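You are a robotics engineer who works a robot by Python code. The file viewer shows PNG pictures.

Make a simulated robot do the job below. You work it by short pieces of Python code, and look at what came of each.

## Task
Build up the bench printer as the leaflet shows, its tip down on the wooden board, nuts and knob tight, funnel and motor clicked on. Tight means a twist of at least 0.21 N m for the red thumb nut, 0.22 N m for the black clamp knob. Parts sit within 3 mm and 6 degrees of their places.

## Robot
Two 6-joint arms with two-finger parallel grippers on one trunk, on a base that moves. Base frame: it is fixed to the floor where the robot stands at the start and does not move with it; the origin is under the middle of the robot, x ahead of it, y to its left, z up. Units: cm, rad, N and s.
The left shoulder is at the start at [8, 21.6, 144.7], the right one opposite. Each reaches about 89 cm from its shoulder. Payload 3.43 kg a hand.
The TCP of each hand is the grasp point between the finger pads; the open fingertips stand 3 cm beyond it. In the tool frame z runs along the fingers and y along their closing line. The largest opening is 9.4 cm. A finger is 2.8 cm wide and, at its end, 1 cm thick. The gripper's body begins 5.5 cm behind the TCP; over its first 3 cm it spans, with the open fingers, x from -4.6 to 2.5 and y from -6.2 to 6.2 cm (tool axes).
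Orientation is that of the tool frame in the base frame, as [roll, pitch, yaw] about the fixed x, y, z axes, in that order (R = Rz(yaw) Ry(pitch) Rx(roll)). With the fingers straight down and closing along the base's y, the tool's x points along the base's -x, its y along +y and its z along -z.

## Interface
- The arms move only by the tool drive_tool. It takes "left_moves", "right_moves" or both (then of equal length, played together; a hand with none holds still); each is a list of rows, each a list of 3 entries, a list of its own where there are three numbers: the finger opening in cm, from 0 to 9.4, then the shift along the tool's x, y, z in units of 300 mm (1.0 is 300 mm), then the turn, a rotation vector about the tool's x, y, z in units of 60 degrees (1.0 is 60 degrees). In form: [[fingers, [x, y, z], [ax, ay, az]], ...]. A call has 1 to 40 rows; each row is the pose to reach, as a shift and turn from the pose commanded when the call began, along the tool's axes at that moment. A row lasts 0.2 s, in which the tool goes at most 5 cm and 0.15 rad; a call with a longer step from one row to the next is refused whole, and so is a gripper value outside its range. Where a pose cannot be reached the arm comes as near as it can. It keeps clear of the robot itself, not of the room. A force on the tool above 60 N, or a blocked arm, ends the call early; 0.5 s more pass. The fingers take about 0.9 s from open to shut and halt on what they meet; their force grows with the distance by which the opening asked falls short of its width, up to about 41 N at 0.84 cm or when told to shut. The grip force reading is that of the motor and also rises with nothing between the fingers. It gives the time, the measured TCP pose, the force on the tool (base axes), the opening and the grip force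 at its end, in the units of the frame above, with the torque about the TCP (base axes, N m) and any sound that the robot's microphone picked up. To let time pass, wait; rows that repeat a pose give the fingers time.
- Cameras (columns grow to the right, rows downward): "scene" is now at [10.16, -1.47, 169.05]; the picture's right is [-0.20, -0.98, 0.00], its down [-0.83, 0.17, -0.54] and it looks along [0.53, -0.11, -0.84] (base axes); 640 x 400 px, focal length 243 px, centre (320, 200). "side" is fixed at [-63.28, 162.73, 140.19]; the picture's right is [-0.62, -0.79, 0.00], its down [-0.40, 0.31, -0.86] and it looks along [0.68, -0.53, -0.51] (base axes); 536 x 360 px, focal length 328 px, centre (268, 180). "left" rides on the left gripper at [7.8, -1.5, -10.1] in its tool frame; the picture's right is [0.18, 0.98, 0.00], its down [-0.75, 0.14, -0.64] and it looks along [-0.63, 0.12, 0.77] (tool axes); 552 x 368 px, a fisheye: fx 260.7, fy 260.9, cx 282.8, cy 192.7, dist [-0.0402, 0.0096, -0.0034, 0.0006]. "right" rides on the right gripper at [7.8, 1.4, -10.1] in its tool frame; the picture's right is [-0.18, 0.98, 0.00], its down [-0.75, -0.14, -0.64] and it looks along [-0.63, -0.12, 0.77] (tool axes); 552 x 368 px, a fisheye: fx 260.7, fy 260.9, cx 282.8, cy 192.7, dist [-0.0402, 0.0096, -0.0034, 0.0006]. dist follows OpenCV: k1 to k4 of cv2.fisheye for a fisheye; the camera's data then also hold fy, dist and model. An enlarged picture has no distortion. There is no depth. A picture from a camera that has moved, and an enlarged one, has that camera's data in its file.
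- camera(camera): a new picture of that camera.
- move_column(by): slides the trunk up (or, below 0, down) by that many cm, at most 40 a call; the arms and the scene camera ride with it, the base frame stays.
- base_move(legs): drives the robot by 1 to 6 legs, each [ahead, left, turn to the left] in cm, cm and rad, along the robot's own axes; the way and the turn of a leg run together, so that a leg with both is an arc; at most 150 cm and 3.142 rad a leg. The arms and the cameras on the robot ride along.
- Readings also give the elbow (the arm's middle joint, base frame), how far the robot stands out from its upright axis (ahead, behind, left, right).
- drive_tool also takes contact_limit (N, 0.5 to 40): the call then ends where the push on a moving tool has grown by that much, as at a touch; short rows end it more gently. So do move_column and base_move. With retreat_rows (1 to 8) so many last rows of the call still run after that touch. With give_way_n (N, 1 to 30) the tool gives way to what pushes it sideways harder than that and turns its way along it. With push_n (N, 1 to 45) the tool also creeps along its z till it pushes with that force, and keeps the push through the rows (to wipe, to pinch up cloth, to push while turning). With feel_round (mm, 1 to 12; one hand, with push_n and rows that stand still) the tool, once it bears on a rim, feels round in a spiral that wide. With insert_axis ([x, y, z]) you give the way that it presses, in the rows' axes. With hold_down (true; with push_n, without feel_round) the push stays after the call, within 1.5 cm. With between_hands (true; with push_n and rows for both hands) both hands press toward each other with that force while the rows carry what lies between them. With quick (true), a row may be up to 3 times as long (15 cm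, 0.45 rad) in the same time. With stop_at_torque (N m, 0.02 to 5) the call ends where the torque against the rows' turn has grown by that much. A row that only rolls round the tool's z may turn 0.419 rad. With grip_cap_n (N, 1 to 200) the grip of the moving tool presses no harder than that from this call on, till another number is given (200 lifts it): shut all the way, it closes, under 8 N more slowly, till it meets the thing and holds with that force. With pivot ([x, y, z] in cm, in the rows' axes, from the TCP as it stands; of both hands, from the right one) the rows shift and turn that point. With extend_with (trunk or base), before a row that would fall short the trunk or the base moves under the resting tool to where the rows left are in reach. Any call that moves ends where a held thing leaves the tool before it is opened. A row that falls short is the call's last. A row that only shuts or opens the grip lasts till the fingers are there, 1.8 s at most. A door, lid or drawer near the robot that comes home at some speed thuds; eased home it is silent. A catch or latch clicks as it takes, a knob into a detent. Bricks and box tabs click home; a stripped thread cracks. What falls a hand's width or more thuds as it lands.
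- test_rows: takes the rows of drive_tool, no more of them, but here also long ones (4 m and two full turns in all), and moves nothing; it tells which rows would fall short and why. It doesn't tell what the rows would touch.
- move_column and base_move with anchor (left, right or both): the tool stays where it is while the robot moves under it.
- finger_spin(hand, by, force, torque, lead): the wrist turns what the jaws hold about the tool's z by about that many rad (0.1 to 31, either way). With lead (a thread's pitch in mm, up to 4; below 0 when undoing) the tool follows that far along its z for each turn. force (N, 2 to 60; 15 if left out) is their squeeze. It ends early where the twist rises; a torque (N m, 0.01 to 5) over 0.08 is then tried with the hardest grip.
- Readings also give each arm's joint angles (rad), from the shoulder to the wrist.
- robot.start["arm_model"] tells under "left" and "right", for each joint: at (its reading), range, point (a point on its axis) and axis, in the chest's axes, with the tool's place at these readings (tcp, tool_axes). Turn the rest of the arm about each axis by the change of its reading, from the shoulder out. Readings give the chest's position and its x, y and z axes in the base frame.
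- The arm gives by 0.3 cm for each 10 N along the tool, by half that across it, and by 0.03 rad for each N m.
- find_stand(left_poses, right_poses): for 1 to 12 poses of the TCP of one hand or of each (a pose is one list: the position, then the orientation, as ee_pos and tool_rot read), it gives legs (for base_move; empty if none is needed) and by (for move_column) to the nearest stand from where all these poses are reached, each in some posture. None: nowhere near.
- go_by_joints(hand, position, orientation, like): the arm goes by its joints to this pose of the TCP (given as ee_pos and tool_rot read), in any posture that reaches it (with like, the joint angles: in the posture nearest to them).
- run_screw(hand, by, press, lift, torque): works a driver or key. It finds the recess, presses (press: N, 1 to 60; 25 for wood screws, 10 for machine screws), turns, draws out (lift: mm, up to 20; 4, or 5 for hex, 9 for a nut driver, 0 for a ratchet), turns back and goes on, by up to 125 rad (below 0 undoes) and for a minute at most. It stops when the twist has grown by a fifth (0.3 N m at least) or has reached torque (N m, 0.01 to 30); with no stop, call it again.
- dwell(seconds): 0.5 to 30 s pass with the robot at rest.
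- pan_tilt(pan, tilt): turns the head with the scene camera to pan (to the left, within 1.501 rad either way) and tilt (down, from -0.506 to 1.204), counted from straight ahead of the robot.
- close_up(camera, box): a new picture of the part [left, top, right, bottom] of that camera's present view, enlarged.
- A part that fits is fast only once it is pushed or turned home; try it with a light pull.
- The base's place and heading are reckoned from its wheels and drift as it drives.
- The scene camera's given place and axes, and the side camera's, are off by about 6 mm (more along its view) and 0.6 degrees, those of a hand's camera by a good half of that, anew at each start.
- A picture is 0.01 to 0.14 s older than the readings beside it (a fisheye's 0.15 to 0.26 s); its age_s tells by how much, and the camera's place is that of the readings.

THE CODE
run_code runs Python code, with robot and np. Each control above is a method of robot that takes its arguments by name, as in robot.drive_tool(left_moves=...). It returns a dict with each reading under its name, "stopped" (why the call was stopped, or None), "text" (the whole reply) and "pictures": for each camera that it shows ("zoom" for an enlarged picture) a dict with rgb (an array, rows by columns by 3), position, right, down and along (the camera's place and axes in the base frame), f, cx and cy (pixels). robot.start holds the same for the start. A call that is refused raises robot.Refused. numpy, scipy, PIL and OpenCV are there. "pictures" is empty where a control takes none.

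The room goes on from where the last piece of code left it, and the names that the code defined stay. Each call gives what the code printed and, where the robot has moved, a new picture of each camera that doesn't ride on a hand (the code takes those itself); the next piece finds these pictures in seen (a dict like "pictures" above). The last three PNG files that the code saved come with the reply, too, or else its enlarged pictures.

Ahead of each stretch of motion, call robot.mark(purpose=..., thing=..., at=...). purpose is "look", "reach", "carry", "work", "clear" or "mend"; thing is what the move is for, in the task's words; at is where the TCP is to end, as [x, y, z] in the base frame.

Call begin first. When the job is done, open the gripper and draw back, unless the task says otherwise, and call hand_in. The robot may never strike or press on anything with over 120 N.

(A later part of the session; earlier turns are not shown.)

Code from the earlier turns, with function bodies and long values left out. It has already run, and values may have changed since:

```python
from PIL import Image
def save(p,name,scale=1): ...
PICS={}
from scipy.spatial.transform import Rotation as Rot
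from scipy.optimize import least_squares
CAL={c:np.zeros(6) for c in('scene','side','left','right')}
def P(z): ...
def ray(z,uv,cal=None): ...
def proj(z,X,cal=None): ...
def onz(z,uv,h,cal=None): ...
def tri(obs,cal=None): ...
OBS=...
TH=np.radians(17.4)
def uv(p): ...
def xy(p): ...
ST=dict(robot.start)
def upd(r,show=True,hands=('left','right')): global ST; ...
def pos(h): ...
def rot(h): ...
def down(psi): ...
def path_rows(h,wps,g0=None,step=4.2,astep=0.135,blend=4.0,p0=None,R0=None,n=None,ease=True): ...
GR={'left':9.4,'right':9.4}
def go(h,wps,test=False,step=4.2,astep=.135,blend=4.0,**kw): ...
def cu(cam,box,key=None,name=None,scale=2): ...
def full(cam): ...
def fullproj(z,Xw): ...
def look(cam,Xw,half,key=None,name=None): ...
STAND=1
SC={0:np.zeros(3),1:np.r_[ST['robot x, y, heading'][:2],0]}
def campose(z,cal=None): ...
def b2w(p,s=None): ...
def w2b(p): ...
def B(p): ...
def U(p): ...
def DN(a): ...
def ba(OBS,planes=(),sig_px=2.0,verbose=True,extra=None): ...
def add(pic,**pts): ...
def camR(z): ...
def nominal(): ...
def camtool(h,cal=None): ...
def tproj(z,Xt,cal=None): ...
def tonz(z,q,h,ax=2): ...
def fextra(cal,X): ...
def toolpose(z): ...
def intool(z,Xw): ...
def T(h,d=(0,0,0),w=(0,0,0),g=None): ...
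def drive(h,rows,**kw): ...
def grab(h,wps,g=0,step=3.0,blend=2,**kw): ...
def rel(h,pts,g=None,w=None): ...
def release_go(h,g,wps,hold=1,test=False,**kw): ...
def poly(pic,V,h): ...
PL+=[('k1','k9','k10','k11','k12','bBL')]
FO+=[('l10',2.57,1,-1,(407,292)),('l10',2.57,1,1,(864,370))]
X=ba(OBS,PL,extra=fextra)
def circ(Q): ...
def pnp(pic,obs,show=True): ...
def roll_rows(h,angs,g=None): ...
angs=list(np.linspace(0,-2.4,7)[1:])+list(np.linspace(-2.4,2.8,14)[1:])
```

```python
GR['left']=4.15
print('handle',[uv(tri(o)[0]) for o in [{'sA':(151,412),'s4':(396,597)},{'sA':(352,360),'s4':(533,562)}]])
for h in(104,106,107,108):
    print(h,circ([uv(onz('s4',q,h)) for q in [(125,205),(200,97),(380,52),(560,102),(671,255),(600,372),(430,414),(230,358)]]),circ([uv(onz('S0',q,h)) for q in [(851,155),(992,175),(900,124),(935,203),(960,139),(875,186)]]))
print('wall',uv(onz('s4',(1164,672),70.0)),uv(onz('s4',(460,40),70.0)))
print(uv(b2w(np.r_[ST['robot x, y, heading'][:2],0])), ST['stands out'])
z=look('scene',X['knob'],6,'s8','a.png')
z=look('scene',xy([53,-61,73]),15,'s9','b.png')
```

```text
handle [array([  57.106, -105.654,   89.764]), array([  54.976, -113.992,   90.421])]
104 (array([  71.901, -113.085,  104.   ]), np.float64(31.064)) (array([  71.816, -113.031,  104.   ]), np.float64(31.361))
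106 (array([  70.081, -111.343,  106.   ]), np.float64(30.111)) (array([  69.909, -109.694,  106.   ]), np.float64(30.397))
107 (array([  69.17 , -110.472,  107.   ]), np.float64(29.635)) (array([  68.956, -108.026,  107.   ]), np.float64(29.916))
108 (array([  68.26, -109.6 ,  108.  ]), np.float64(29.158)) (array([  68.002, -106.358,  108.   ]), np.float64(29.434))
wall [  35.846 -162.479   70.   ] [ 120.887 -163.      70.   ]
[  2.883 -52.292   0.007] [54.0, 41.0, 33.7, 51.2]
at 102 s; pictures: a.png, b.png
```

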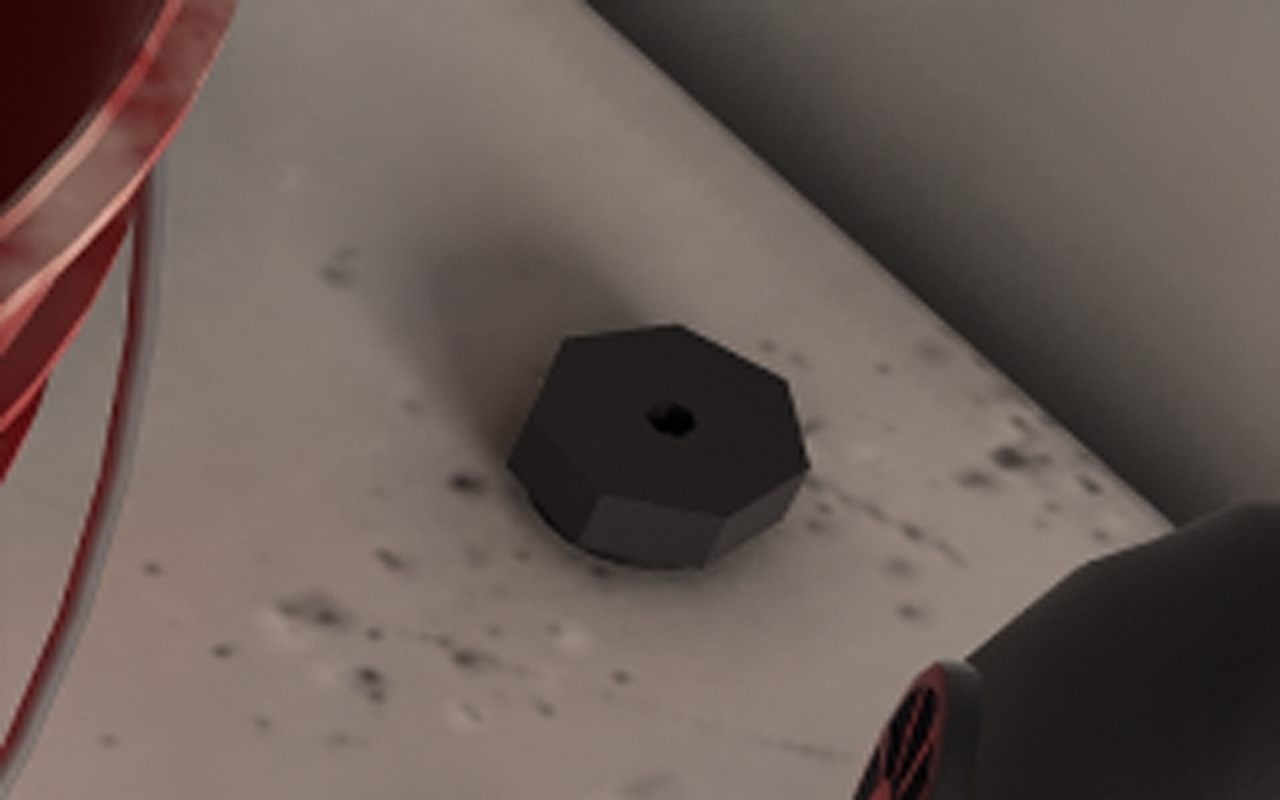

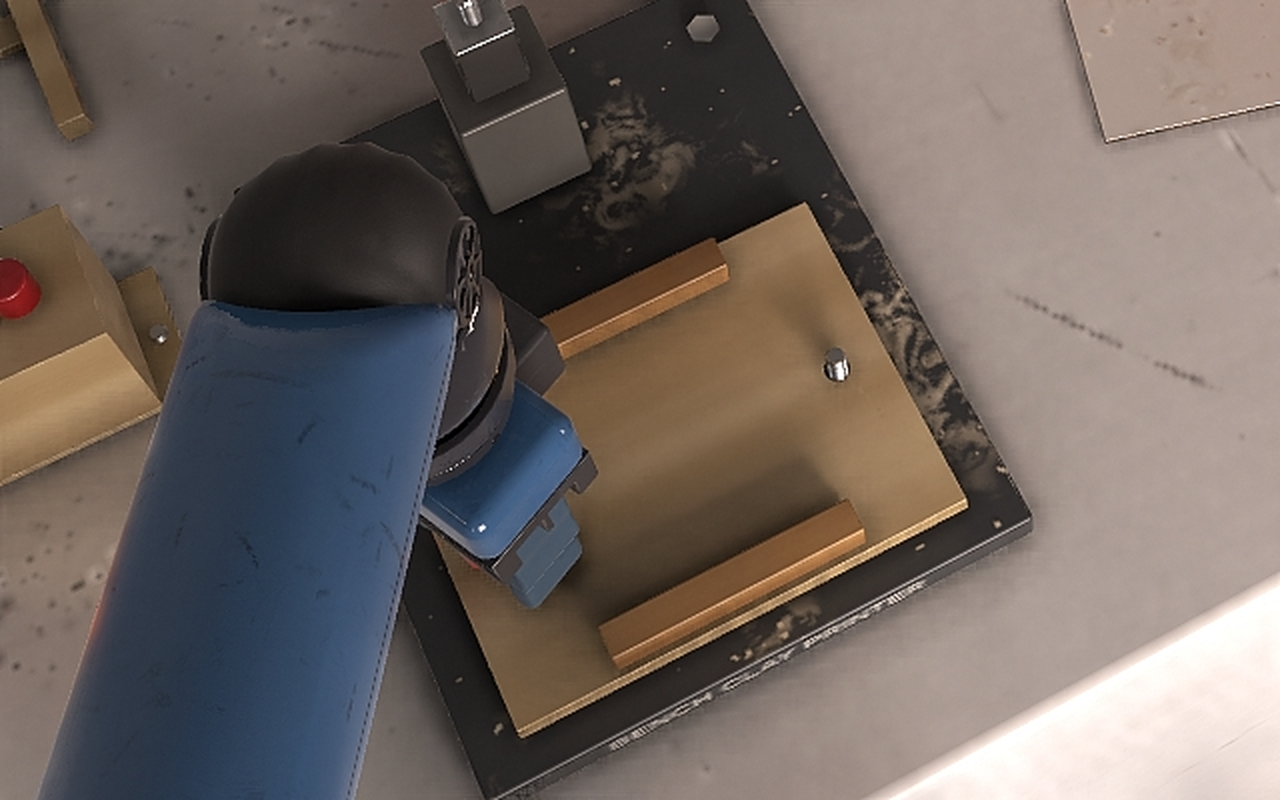

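```python
Q=np.array([uv(onz('s8',q,X['knob'][2])) for q in [(563,338),(680,323),(787,380),(810,467),(726,520),(602,496),(508,463)]]); print(Q-uv(X['knob']))
def go2(wl,wr,test=False,blend=4.0,**kw):
    n=max(len(path_rows('left',wl,blend=blend)),len(path_rows('right',wr,blend=blend)))
    a=path_rows('left',wl,n=n,blend=blend); b=path_rows('right',wr,n=n,blend=blend)
    if test: print(n,robot.test_rows(left_moves=a,right_moves=b)['text']); return
    r=robot.drive_tool(left_moves=a,right_moves=b,**kw); GR['left']=a[-1][0]; GR['right']=b[-1][0]; return upd(r)
def RB(p):
    x,y,a=ST['robot x, y, heading']; return Rot.from_euler('z',a).apply(np.array(p,float))+[x,y,0]
def leg_to(u,v,head):
    x,y,a=ST['robot x, y, heading']; d=Rot.from_euler('z',-a).apply(B([u,v,0])-[x,y,0])[:2]; t=head-CAL[('st',STAND)][5]-a
    Vm=np.eye(2) if abs(t)<1e-4 else np.array([[np.sin(t),-(1-np.cos(t))],[1-np.cos(t),np.sin(t)]])/t
    s=np.linalg.solve(Vm,d); return [float(s[0]),float(s[1]),float(t)]
def new_stand():
    global STAND
    c=np.r_[ST['robot x, y, heading'][:2],0]; e=CAL[('st',STAND)].copy(); e[:3]=b2w(c)-c
    STAND+=1; SC[STAND]=c; CAL[('st',STAND)]=e
wl=[(pos('left')+[0,0,8],None,None),(RB([39,-5,96]),down(np.radians(-40)),5.0)]
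wr=[(RB([44,-28,98]),down(0),7.0)]
go2(wl,wr,test=True)
robot.mark(purpose='clear',thing='red thumb nut',at=wl[-1][0].tolist())
go2(wl,wr)
leg=leg_to(5.0,-120,TH); print(leg)
robot.mark(purpose='reach',thing='red thumb nut',at=B([58.3,-137.8,73.5]).tolist())
upd(robot.base_move(legs=[leg])); new_stand()
print(U(np.r_[ST['robot x, y, heading'][:2],0]),U(pos('left')),U(pos('right')),ST['stands out'])
save(full('left'),'a.png',2); save(full('right'),'b.png',2)
```

```text
[[ 2.401  0.258  0.   ]
 [ 1.703 -1.762  0.   ]
 [-0.246 -2.415  0.   ]
 [-2.02  -1.305  0.   ]
 [-2.282  0.816  0.   ]
 [-0.83   2.268  0.   ]
 [ 0.545  3.134  0.   ]]
9 right hand would fall short: row 6, 7, 8, 9 (row 6: joint 5 at its end (1 is at the shoulder); short by 1.0 cm and 0.0 rad; the last pose is in reach with the trunk moved by 5.0 cm; with extend_with the robot looks for a place from which the rows are in reach)
clock: 104.3 | left_ee_pos: [59.01, -49.39, 92.9] | left_tool_rot: [-3.141, 0.006, 2.412] | left_contact_force: [-0.7, -0.1, 0.3] | left_ft_torque: [0.0, -0.01, -0.02] | left_gripper_width: 4.82 | left_finger_force: 0.1 | right_ee_pos: [63.68, -82.0, 97.2] | right_tool_rot: [-3.14, 0.005, -3.137] | right_contact_force: [0.0, -0.1, 0.4] | right_ft_torque: [0.05, 0.01, 0.01] | right_gripper_width: 7.51 | right_finger_force: 0.0 | right hand out of reach, approached as far as the arm can: row 7 (row 7: joint 5 at its end (1 is at the shoulder); short by 2.4 cm and 0.0 rad) | left joints allow a turn about the tool's z of: [2.793, -3.142] | right joints allow a turn about the tool's z of: [3.316, -2.618] | trunk travel left (down, up): [-75.8, 8.2] | robot x, y, heading: [18.06, -48.71, 0.0] | chest position: [17.88, -48.68, 142.72]
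[12.340770945300788, -66.86064550372917, 0.30243878246848227]
clock: 113.0 | left_ee_pos: [79.29, -100.44, 92.91] | left_tool_rot: [3.141, 0.005, 2.714] | left_contact_force: [0.6, -0.6, 0.6] | left_ft_torque: [-0.03, 0.02, 0.02] | left_gripper_width: 4.82 | left_finger_force: 0.1 | right_ee_pos: [93.46, -130.25, 97.19] | right_tool_rot: [-3.139, 0.004, -2.837] | right_contact_force: [-0.3, 1.2, 0.2] | right_ft_torque: [0.0, 0.04, 0.0] | right_gripper_width: 7.51 | right_finger_force: 0.0 | trunk travel left (down, up): [-75.8, 8.2] | robot x, y, heading: [39.95, -112.14, 0.306] | chest position: [39.96, -112.04, 142.7] | stops so far: 1 | stopped in leg 1: the robot was blocked (the scanner: something stands in the base's way); the commanded pose is now the measured one
[   4.884 -119.373    0.008] [  45.919 -119.921   92.92 ] [  50.566 -152.598   97.2  ] [50.4, 40.6, 35.7, 38.8]
at 113 s; pictures: scene, side, a.png, b.png
```

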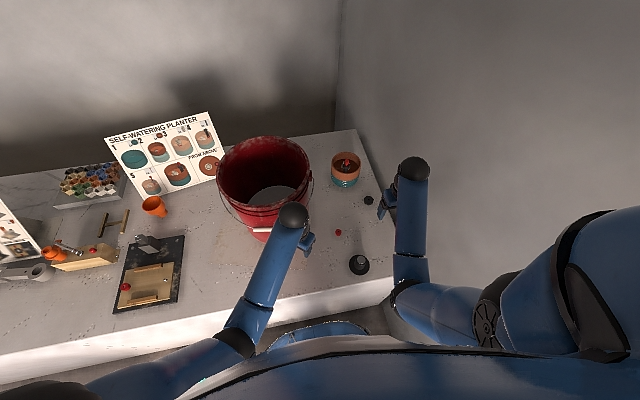

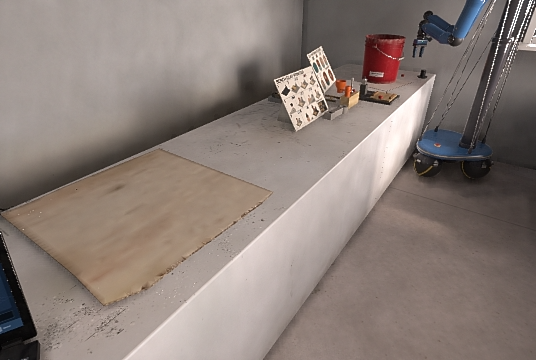

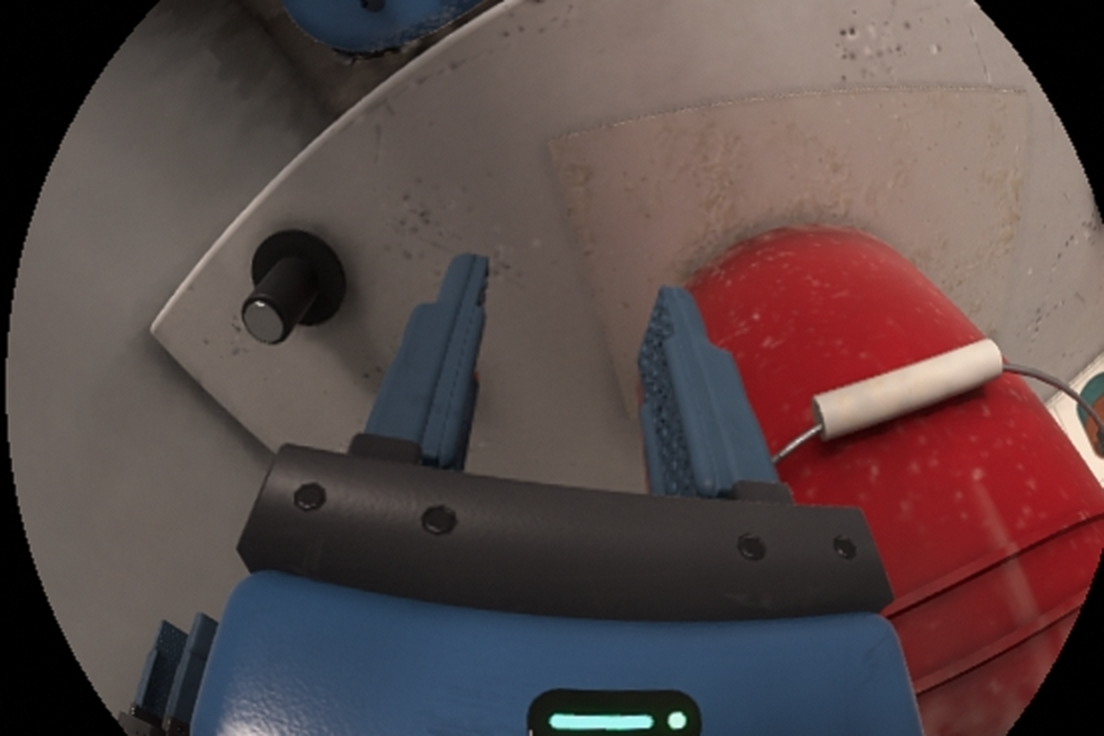

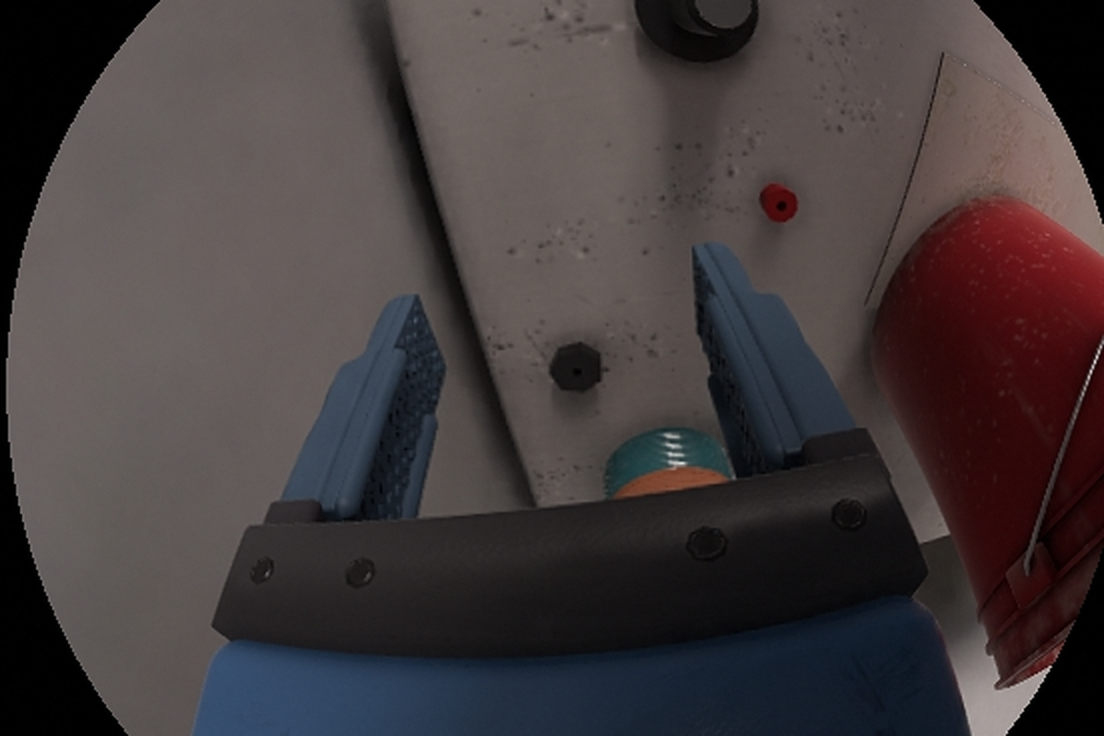

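```python
GR['left']=4.82; GR['right']=7.5
z=cu('scene',[285,145,405,290],'s10','a.png')
z=cu('right',[190,70,420,215],'r1','b.png')
z=cu('scene',[95,215,240,320],'s11','c.png')
```

```text
at 113 s; pictures: a.png, b.png, c.png
```

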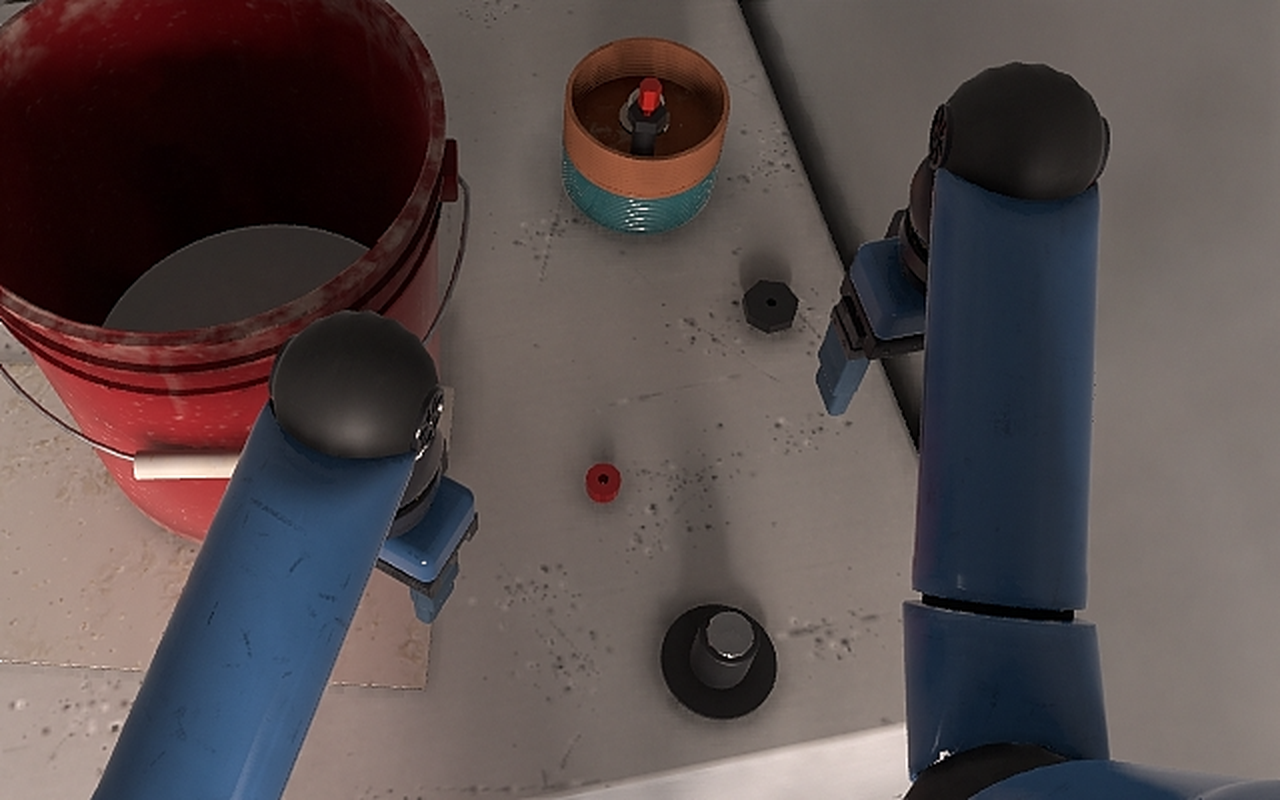

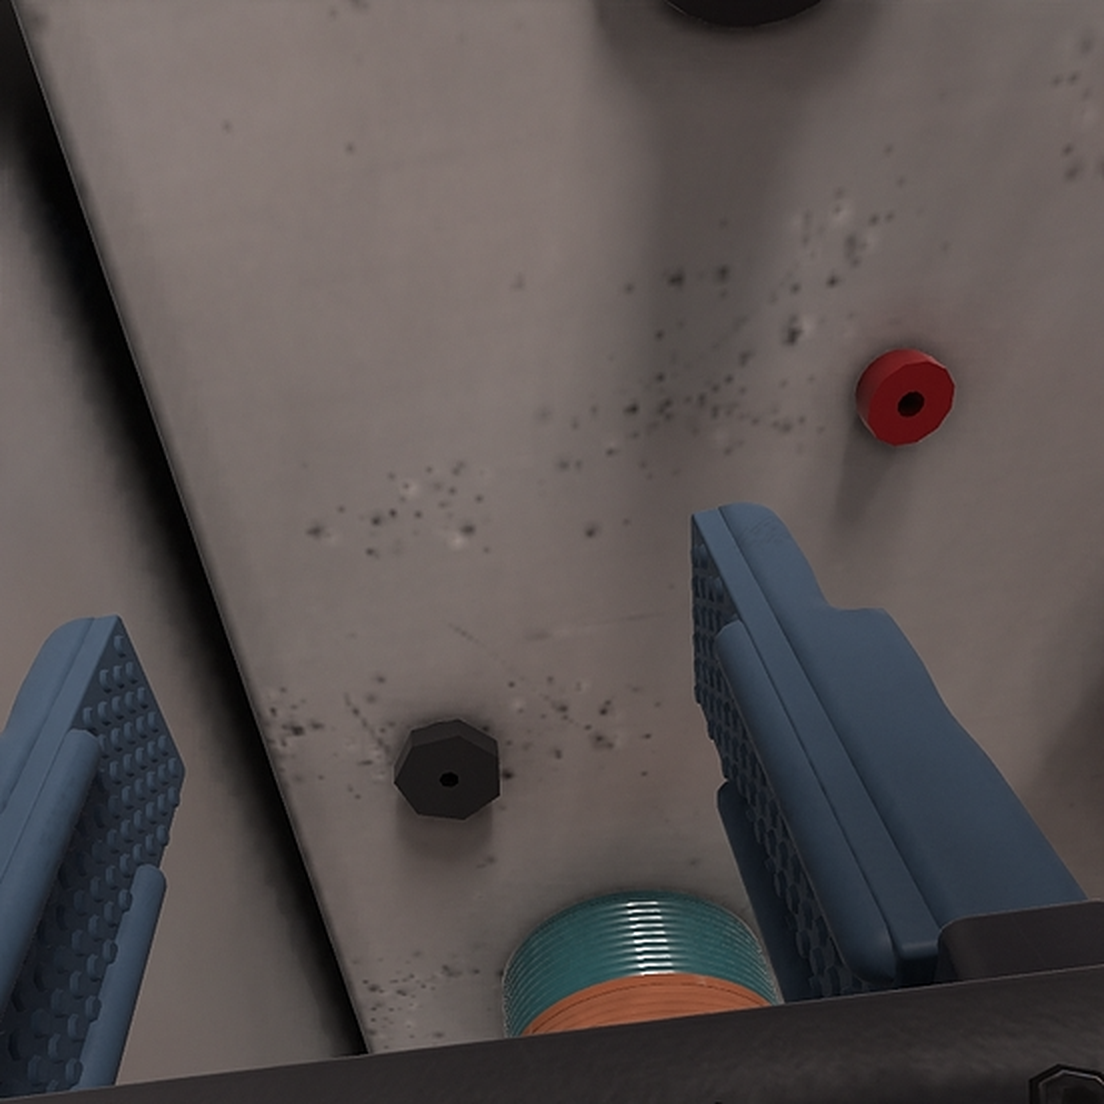

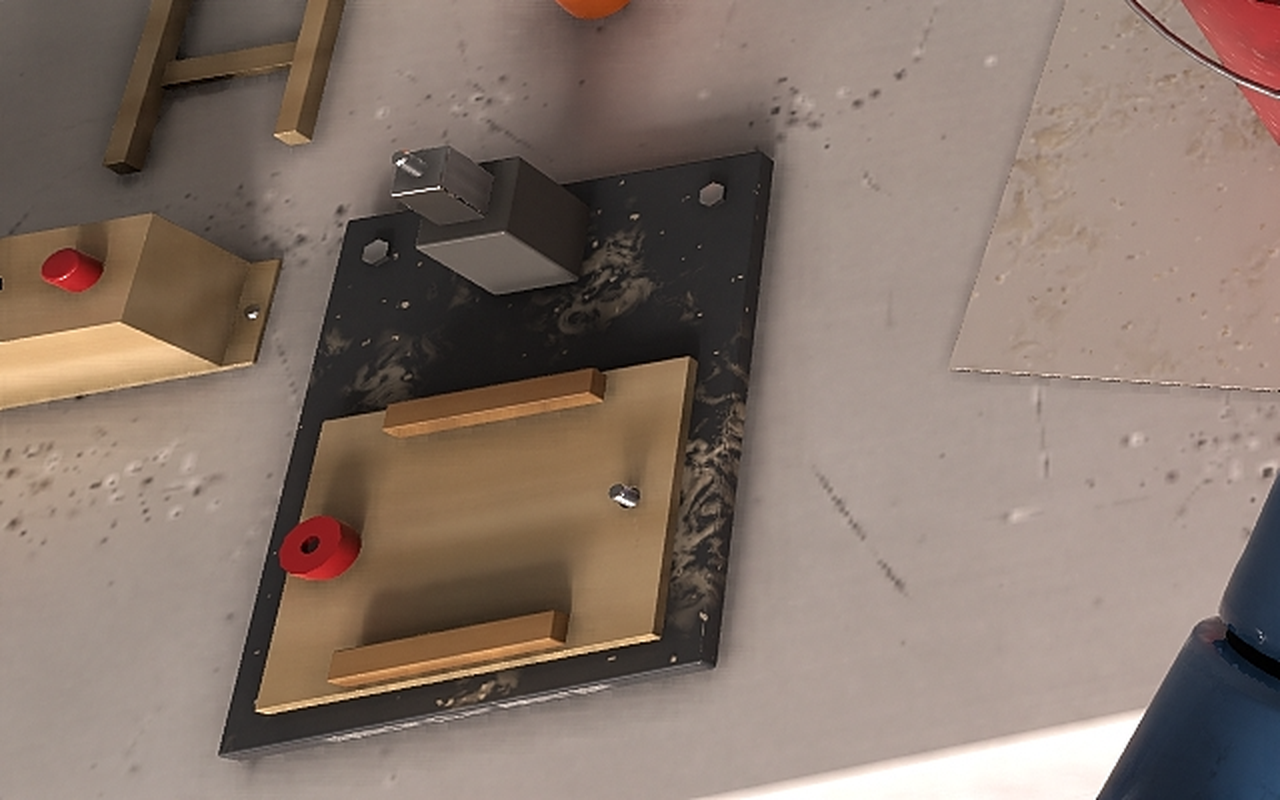

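```python
cu('right',[165,140,235,230],'rf75a'); cu('right',[330,110,400,210],'rf75b')
a=np.vstack([np.hstack([PICS['rf94a']['rgb'],PICS['rf94b']['rgb']]),np.hstack([PICS['rf75a']['rgb'],PICS['rf75b']['rgb']])]); Image.fromarray(a).save('a.png')
z=cu('right',[372,85,406,119],'r2','b.png')
z=cu('left',[112,110,180,180],'l14','c.png')
```

```text
at 113 s; pictures: a.png, b.png, c.png
```

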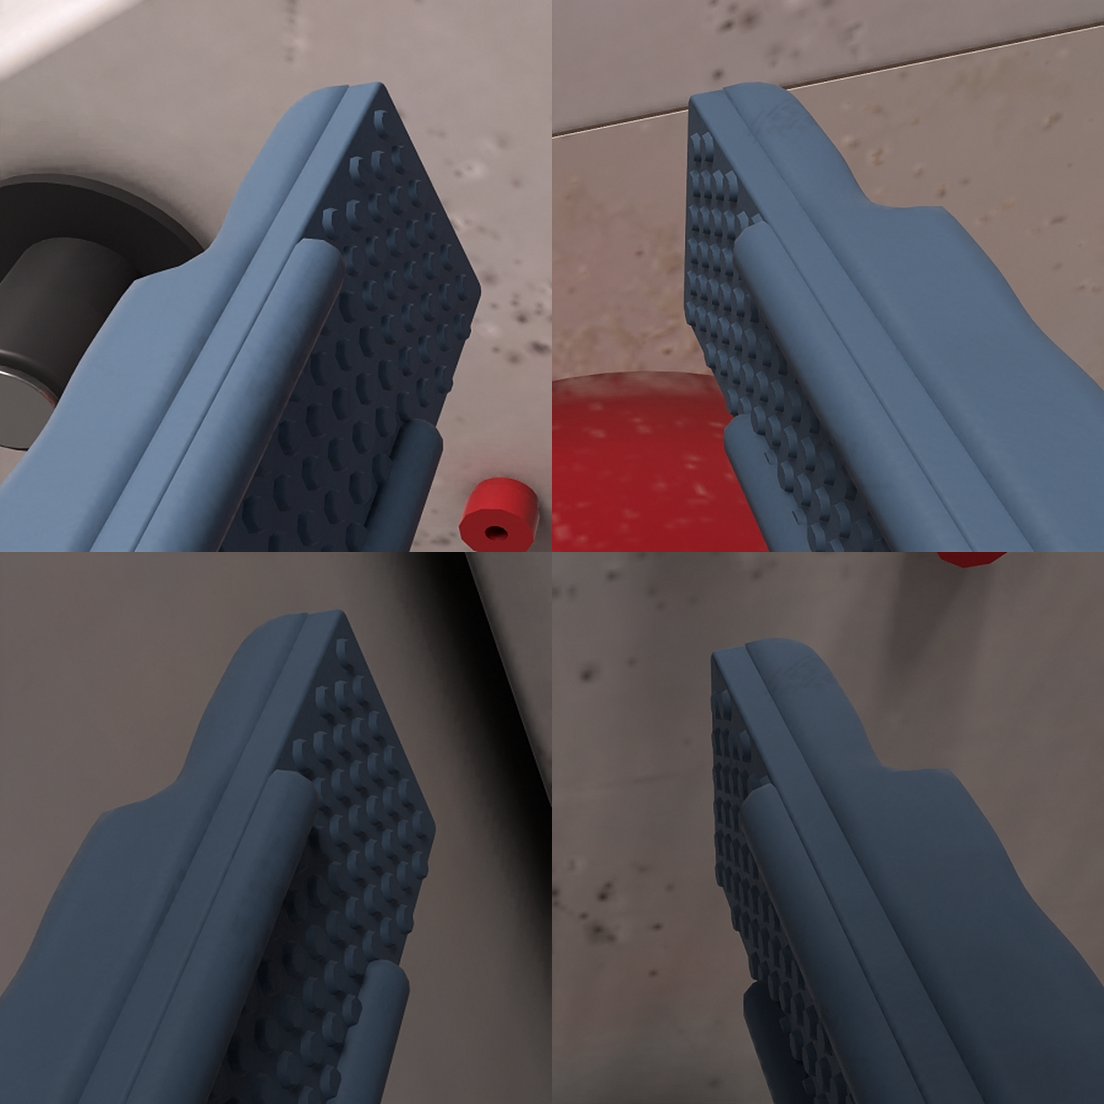

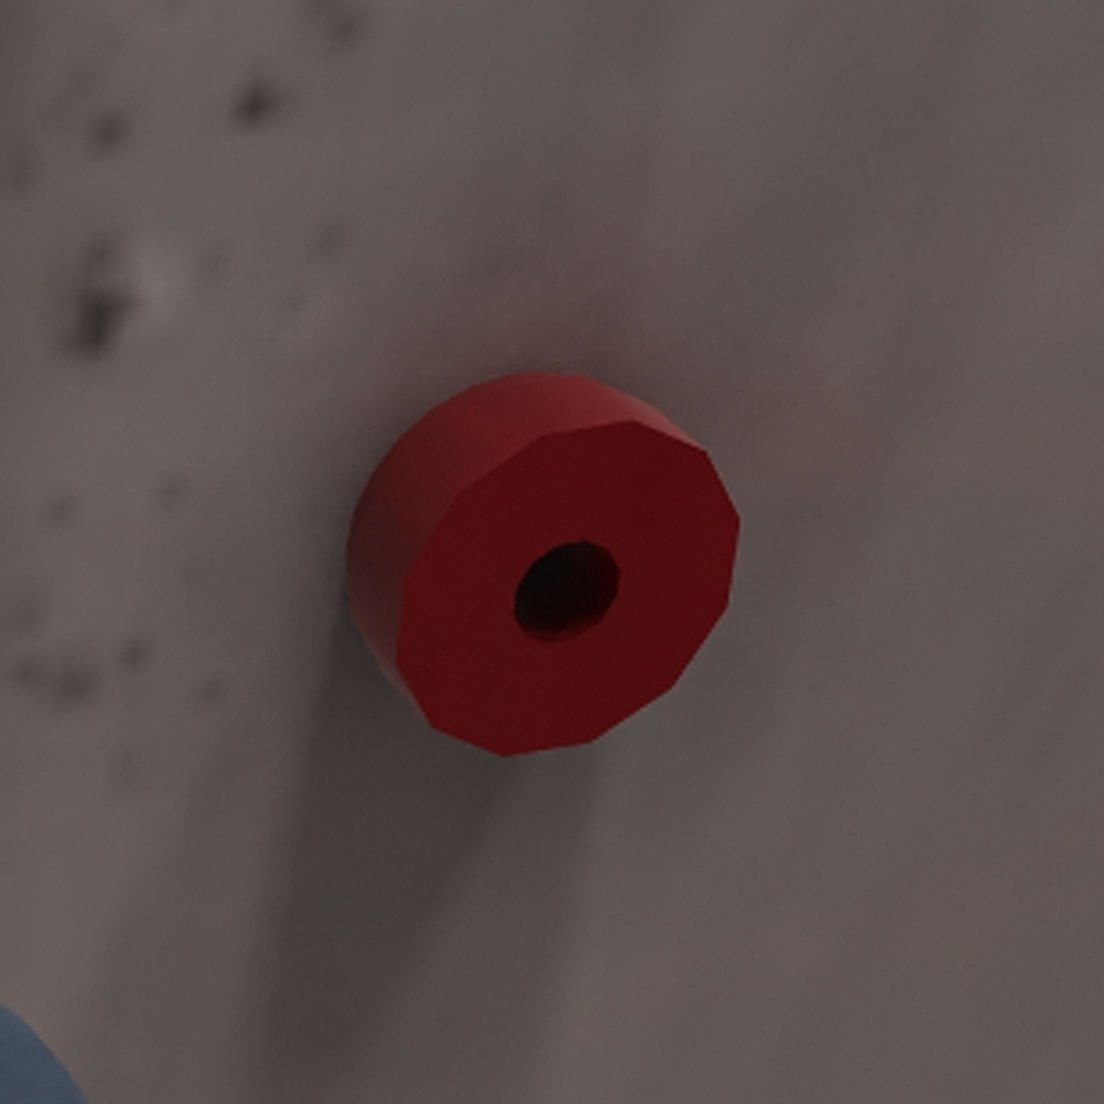

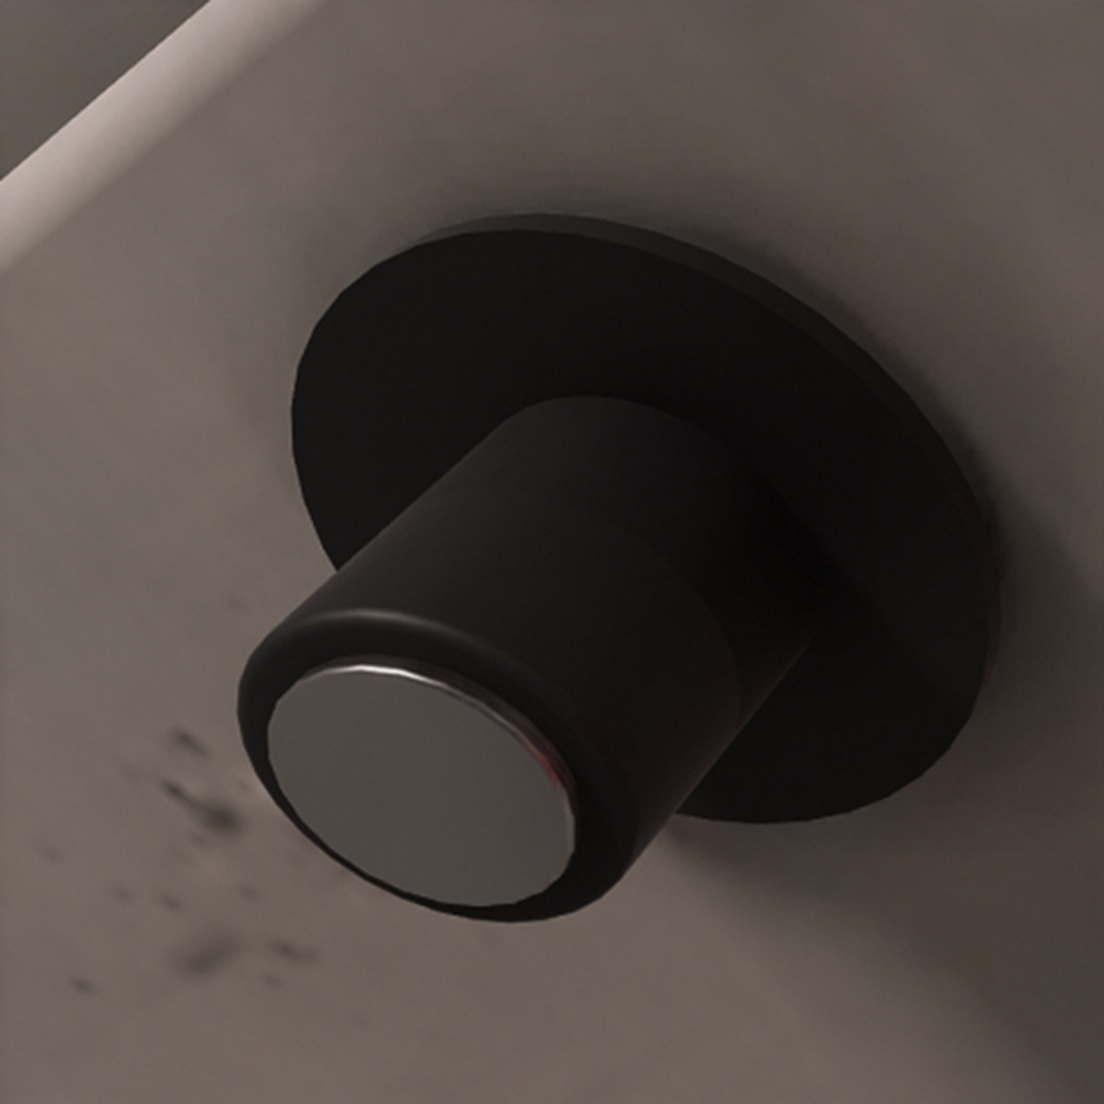

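```python
nominal()
FO+=[('rf94a',9.4,1,-1,(768,162)),('rf94a',9.4,-1,-1,(964,582)),('rf94b',9.4,1,1,(274,192)),('rf94b',9.4,-1,1,(262,616)),('rf75a',7.5,1,-1,(688,114)),('rf75a',7.5,-1,-1,(874,552)),('rf75b',7.5,1,1,(318,200))]
add('s10',nut2=(603,479),knob=(771,302),motor=(730,633))
add('r1',knob=(449,779)); add('r2',nut2=(567,591)); add('l14',motor=(420,789)); add('rf94a',nut2=(993,1065)); add('s8',knob=(670,419))
add('s11',boltL=(374,251),boltR=(710,193),pstud=(400,158),pin=(63,265),bFL=(219,753),k3=(611,659),k6=(404,305),k5=(634,217),mat=(951,370),studR=(617,492),k9=(257,653))
import time; t0=time.time()
X=ba(OBS,PL,extra=fextra); print(time.time()-t0)
for k in('nut2','knob','motor','studL','studR','pstud'): print(k,uv(X[k]))
for f in FO[-7:]: print(f[:4],tonz(f[0],f[4],3.0))
print('robot',U(np.r_[ST['robot x, y, heading'][:2],0]),U(pos('left')),U(pos('right')))
def polyw(pic,V,h,n):
    Q=np.array([uv(onz(pic,q,h)) for q in V]); c,D=circ(Q); d=Q-c
    return c,D,np.degrees(np.angle(np.exp(1j*n*np.arctan2(d[:,1],d[:,0])).mean())/n)
print(polyw('r2',[(540,435),(634,420),(707,451),(740,520),(728,606),(672,688),(590,743),(501,757),(431,727),(396,661),(405,576),(458,493)],X['nut2'][2],12))
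print(polyw('s8',[(563,338),(680,323),(787,380),(810,467),(726,520),(602,496)],X['knob'][2],7))
print('planter',circ([uv(onz('s10',q,70.1)) for q in [(563,175),(590,220),(640,236),(700,215)]]),circ([uv(onz('r1',q,70.1)) for q in [(503,985),(550,915),(640,890),(740,915)]]))
print('bench end',[uv(onz('r1',q,70.0)) for q in[(18,0),(372,1053)]],'shadow',[uv(onz('r1',q,70.0)) for q in[(130,500),(300,950)]])
```

```text
cost 94.5 385
scene [-0.173 -0.477  0.165] [-0.011  0.045  0.297] sd [0.141 0.198 0.126]
side [ 0.148 -0.308 -0.25 ] [-0.109 -0.096  0.312] sd [0.261 0.272 0.407]
left [-0.072 -0.148 -0.276] [-0.059 -0.045  0.056] sd [0.024 0.028 0.032]
right [ 0.101 -0.2    0.513] [-0.061  0.159  0.277] sd [0.032 0.029 0.029]
('st', 1) [ 0.317 -0.35  -0.001] [-0.002  0.002  0.056] sd [0.102 0.108 0.029]
('st', 2) [ 0.848 -0.836  0.005] [ 0.003 -0.     0.354] sd [0.177 0.204 0.03 ]
('v', 'scene', 113.0) [-0.001 -0.015  0.051] [ 0.003  0.002 -0.003] sd [0.096 0.095 0.101]
('v', 'right', 113.0) [-0.031  0.021 -0.01 ] [0.003 0.007 0.003] sd [0.091 0.095 0.101]
('v', 'left', 113.0) [ 0.037 -0.01   0.025] [-0.004 -0.006  0.004] sd [0.092 0.097 0.099]
  big k9 s11 [ 0.957 46.281]
9.246307849884033
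nut2 [  58.176 -137.48    71.738]
knob [  71.235 -155.268   71.685]
motor [  42.879 -142.467   76.799]
studL [ 51.229 -54.152  73.849]
studR [ 51.1   -68.156  73.851]
pstud [ 66.139 -61.245  83.946]
('rf94a', 9.4, 1, -1) [ 1.374 -4.807  3.   ]
('rf94a', 9.4, -1, -1) [-1.397 -4.832  3.   ]
('rf94b', 9.4, 1, 1) [1.381 4.817 3.   ]
('rf94b', 9.4, -1, 1) [-1.339  4.806  3.   ]
('rf75a', 7.5, 1, -1) [ 1.372 -3.858  3.   ]
('rf75a', 7.5, -1, -1) [-1.385 -3.865  3.   ]
('rf75b', 7.5, 1, 1) [1.379 3.861 3.   ]
robot [   5.147 -120.007    0.005] [  46.187 -120.357   92.915] [  50.996 -153.012   97.194]
(array([  58.188, -137.485,   71.738]), np.float64(2.812), np.float64(14.393239237120076))
(array([  71.231, -155.267,   71.685]), np.float64(4.847), np.float64(6.440699702848109))
planter (array([  87.957, -148.212,   70.1  ]), np.float64(13.933)) (array([  88.135, -148.013,   70.1  ]), np.float64(13.997))
bench end [array([  42.843, -162.717,   70.   ]), array([  91.924, -163.211,   70.   ])] shadow [array([  57.343, -164.909,   70.   ]), array([  82.533, -165.048,   70.   ])]
at 113 s; pictures: none, as the robot has not moved
```

```python
OBS['k10']['s11']=OBS['k9'].pop('s11')
def ok(**m):
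    t=robot.test_rows(**m)['text']
    if 'every row is in reach' not in t: raise RuntimeError(t)
def go2(wl,wr,test=False,blend=4.0,step=4.2,**kw):
    n=max(len(path_rows('left',wl,blend=blend,step=step)),len(path_rows('right',wr,blend=blend,step=step)))
    a=path_rows('left',wl,n=n,blend=blend,step=step); b=path_rows('right',wr,n=n,blend=blend,step=step)
    ok(left_moves=a,right_moves=b)
    if test: return
    r=robot.drive_tool(left_moves=a,right_moves=b,**kw); GR['left']=a[-1][0]; GR['right']=b[-1][0]; return upd(r)
def go(h,wps,test=False,step=4.2,astep=.135,blend=4.0,pre=None,**kw):
    rows=path_rows(h,wps,step=step,astep=astep,blend=blend,g0=pre)
    if pre is not None: rows=[[pre,[0,0,0],[0,0,0]]]+rows
    if 'extend_with' not in kw: ok(**{h+'_moves':rows})
    if test: print(len(rows),'rows ok'); return
    return drive(h,rows,**kw)
n2=uv(X['nut2']); kb=uv(X['knob'])
robot.mark(purpose='reach',thing='red thumb nut and black clamp knob',at=B([n2[0],n2[1],73.5]).tolist())
go2([(B([48,-133,95]),None,None),(B([n2[0],n2[1],96.5]),DN(-30.6),5.0)],[(B([kb[0],kb[1],96.5]),DN(-6.5),6.6)],blend=6)
upd(robot.move_column(by=-19.5))
z=look('left',X['nut2'],4,'l15','a.png')
z=look('right',X['knob'],5,'r3','b.png')
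```

```text
clock: 115.4 | left_ee_pos: [96.12, -113.24, 96.26] | left_tool_rot: [3.138, -0.005, 2.902] | left_contact_force: [0.3, -0.6, -0.1] | left_ft_torque: [0.0, -0.02, 0.0] | left_gripper_width: 4.82 | left_finger_force: 0.0 | right_ee_pos: [113.29, -126.25, 96.41] | right_tool_rot: [-3.141, -0.005, -2.961] | right_contact_force: [0.0, 0.2, 0.5] | right_ft_torque: [0.0, -0.02, -0.01] | right_gripper_width: 6.5 | right_finger_force: 0.1 | left joints allow a turn about the tool's z of: [3.142, -2.793] | right joints allow a turn about the tool's z of: [3.142, -2.793] | trunk travel left (down, up): [-75.8, 8.2] | robot x, y, heading: [39.95, -112.14, 0.306] | chest position: [39.9, -112.04, 142.54] | stops so far: 1
clock: 118.2 | left_ee_pos: [95.91, -113.33, 76.8] | left_tool_rot: [3.138, -0.003, 2.902] | left_contact_force: [-0.2, -0.6, -0.5] | left_ft_torque: [0.0, -0.01, 0.0] | left_gripper_width: 4.82 | left_finger_force: 0.0 | right_ee_pos: [113.27, -126.37, 77.03] | right_tool_rot: [-3.141, -0.005, -2.961] | right_contact_force: [0.4, 0.2, 0.1] | right_ft_torque: [0.04, 0.01, 0.01] | right_gripper_width: 6.5 | right_finger_force: 0.0 | trunk travel left (down, up): [-56.3, 27.7] | robot x, y, heading: [39.95, -112.14, 0.306] | chest position: [39.91, -112.0, 123.24] | stops so far: 1
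at 118 s; pictures: scene, side, a.png, b.png
```

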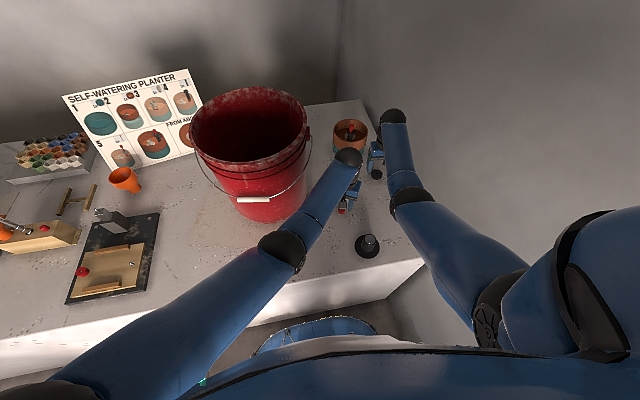

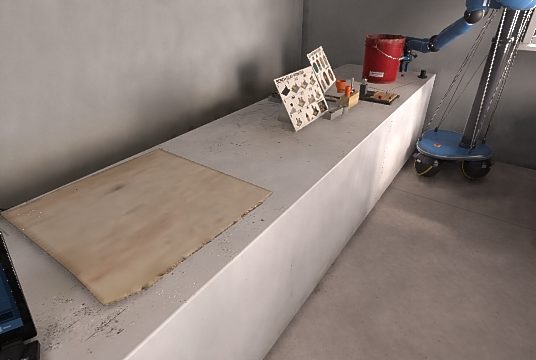

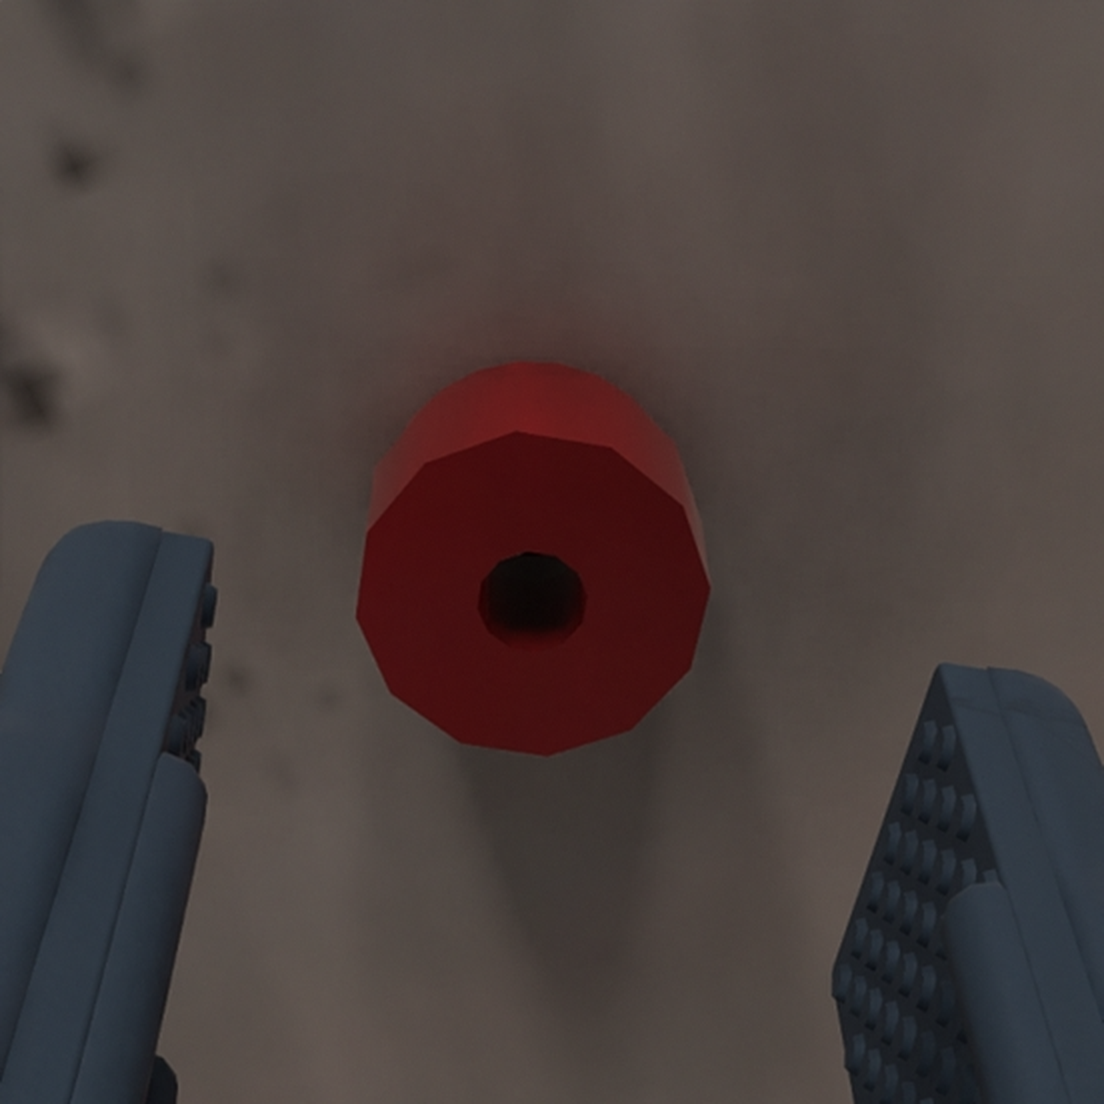

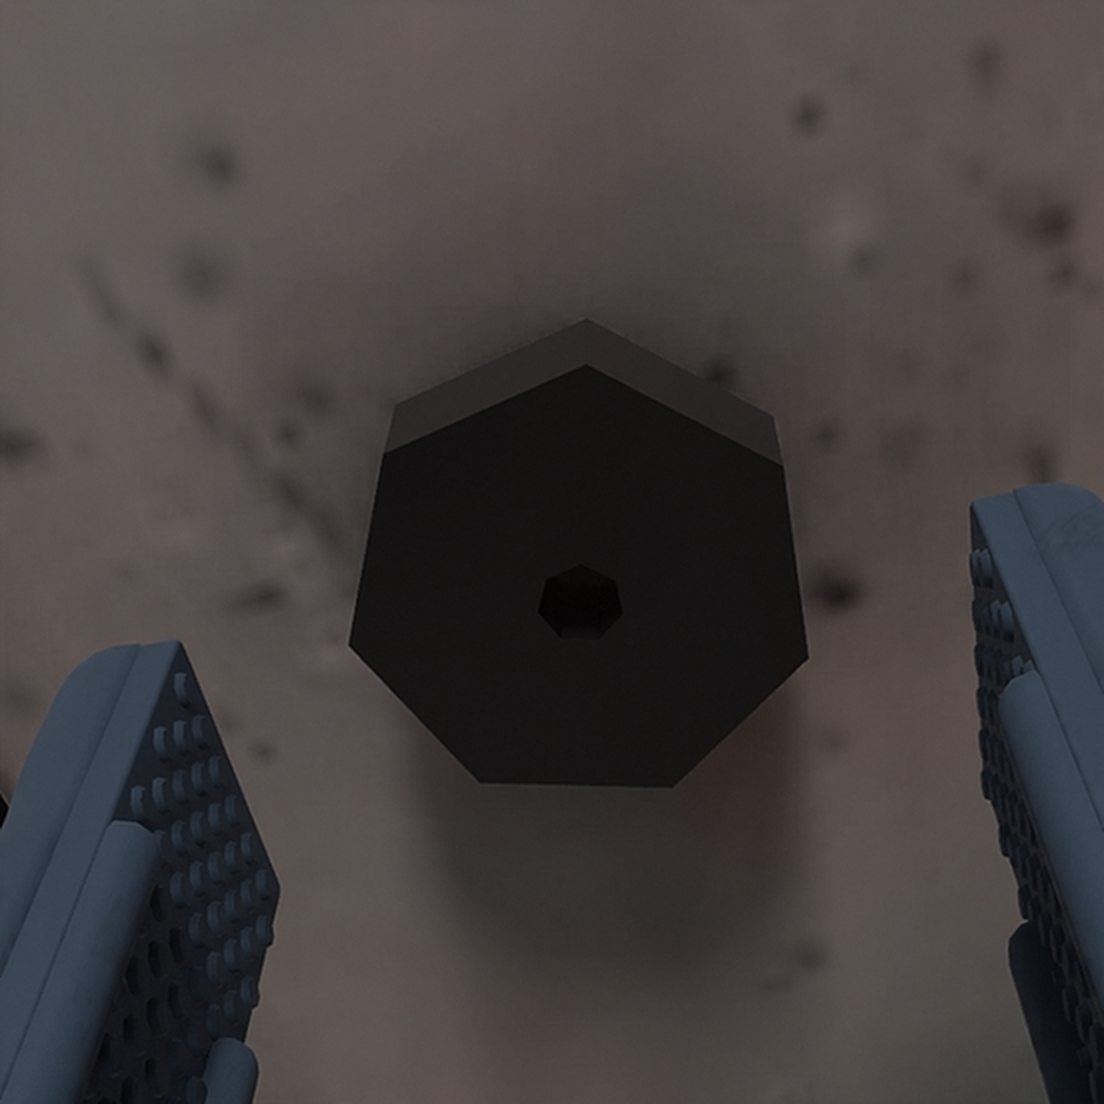

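```python
nominal()
V=[(519,431),(612,447),(683,505),(711,587),(692,668),(632,731),(547,756),(461,743),(391,694),(355,616),(366,533),(425,462)]
for h in(5.0,5.1,5.2): print(poly('l15',V,h))
VK=[(587,365),(783,466),(809,658),(673,788),(479,783),(348,645),(383,454)]
for h in(5.1,5.2,5.3,5.4): print(poly('r3',VK,h))
print(tonz('r3',(587,365),5.25),[tonz('r3',(588,318),h) for h in(6.25,6.45,6.65)])
pnp('l15',dict(nut2=(532,600))); pnp('r3',dict(knob=(580,603)))
print(intool('l15',X['nut2']),intool('r3',X['knob']))
```

```text
(array([ 0.304, -0.157,  5.   ]), np.float64(2.794475796564642), np.float64(14.385386154662772))
(array([ 0.253, -0.147,  5.1  ]), np.float64(2.812840370282857), np.float64(14.385386154662765))
(array([ 0.202, -0.138,  5.2  ]), np.float64(2.8312049440010725), np.float64(14.385386154662768))
(array([-0.052, -0.178,  5.1  ]), np.float64(4.766502505452217), np.float64(12.618359201867369))
(array([-0.104, -0.189,  5.2  ]), np.float64(4.7989759213222545), np.float64(12.618359201867369))
(array([-0.156, -0.201,  5.3  ]), np.float64(4.831449337192294), np.float64(12.618359201867378))
(array([-0.208, -0.212,  5.4  ]), np.float64(4.863922753062332), np.float64(12.618359201867362))
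[2.212 0.335 5.25 ] [array([2.286, 0.353, 6.25 ]), array([2.218, 0.338, 6.45 ]), array([2.151, 0.324, 6.65 ])]
view [0.103 0.104 0.05 ] [ 0.009 -0.011  0.005] res [0.1 0.1]
view [0.015 0.028 0.007] [ 0.002 -0.002  0.001] res [0. 0.]
[ 0.268 -0.156  5.102] [-0.222 -0.221  5.459]
at 118 s; pictures: none, as the robot has not moved
```

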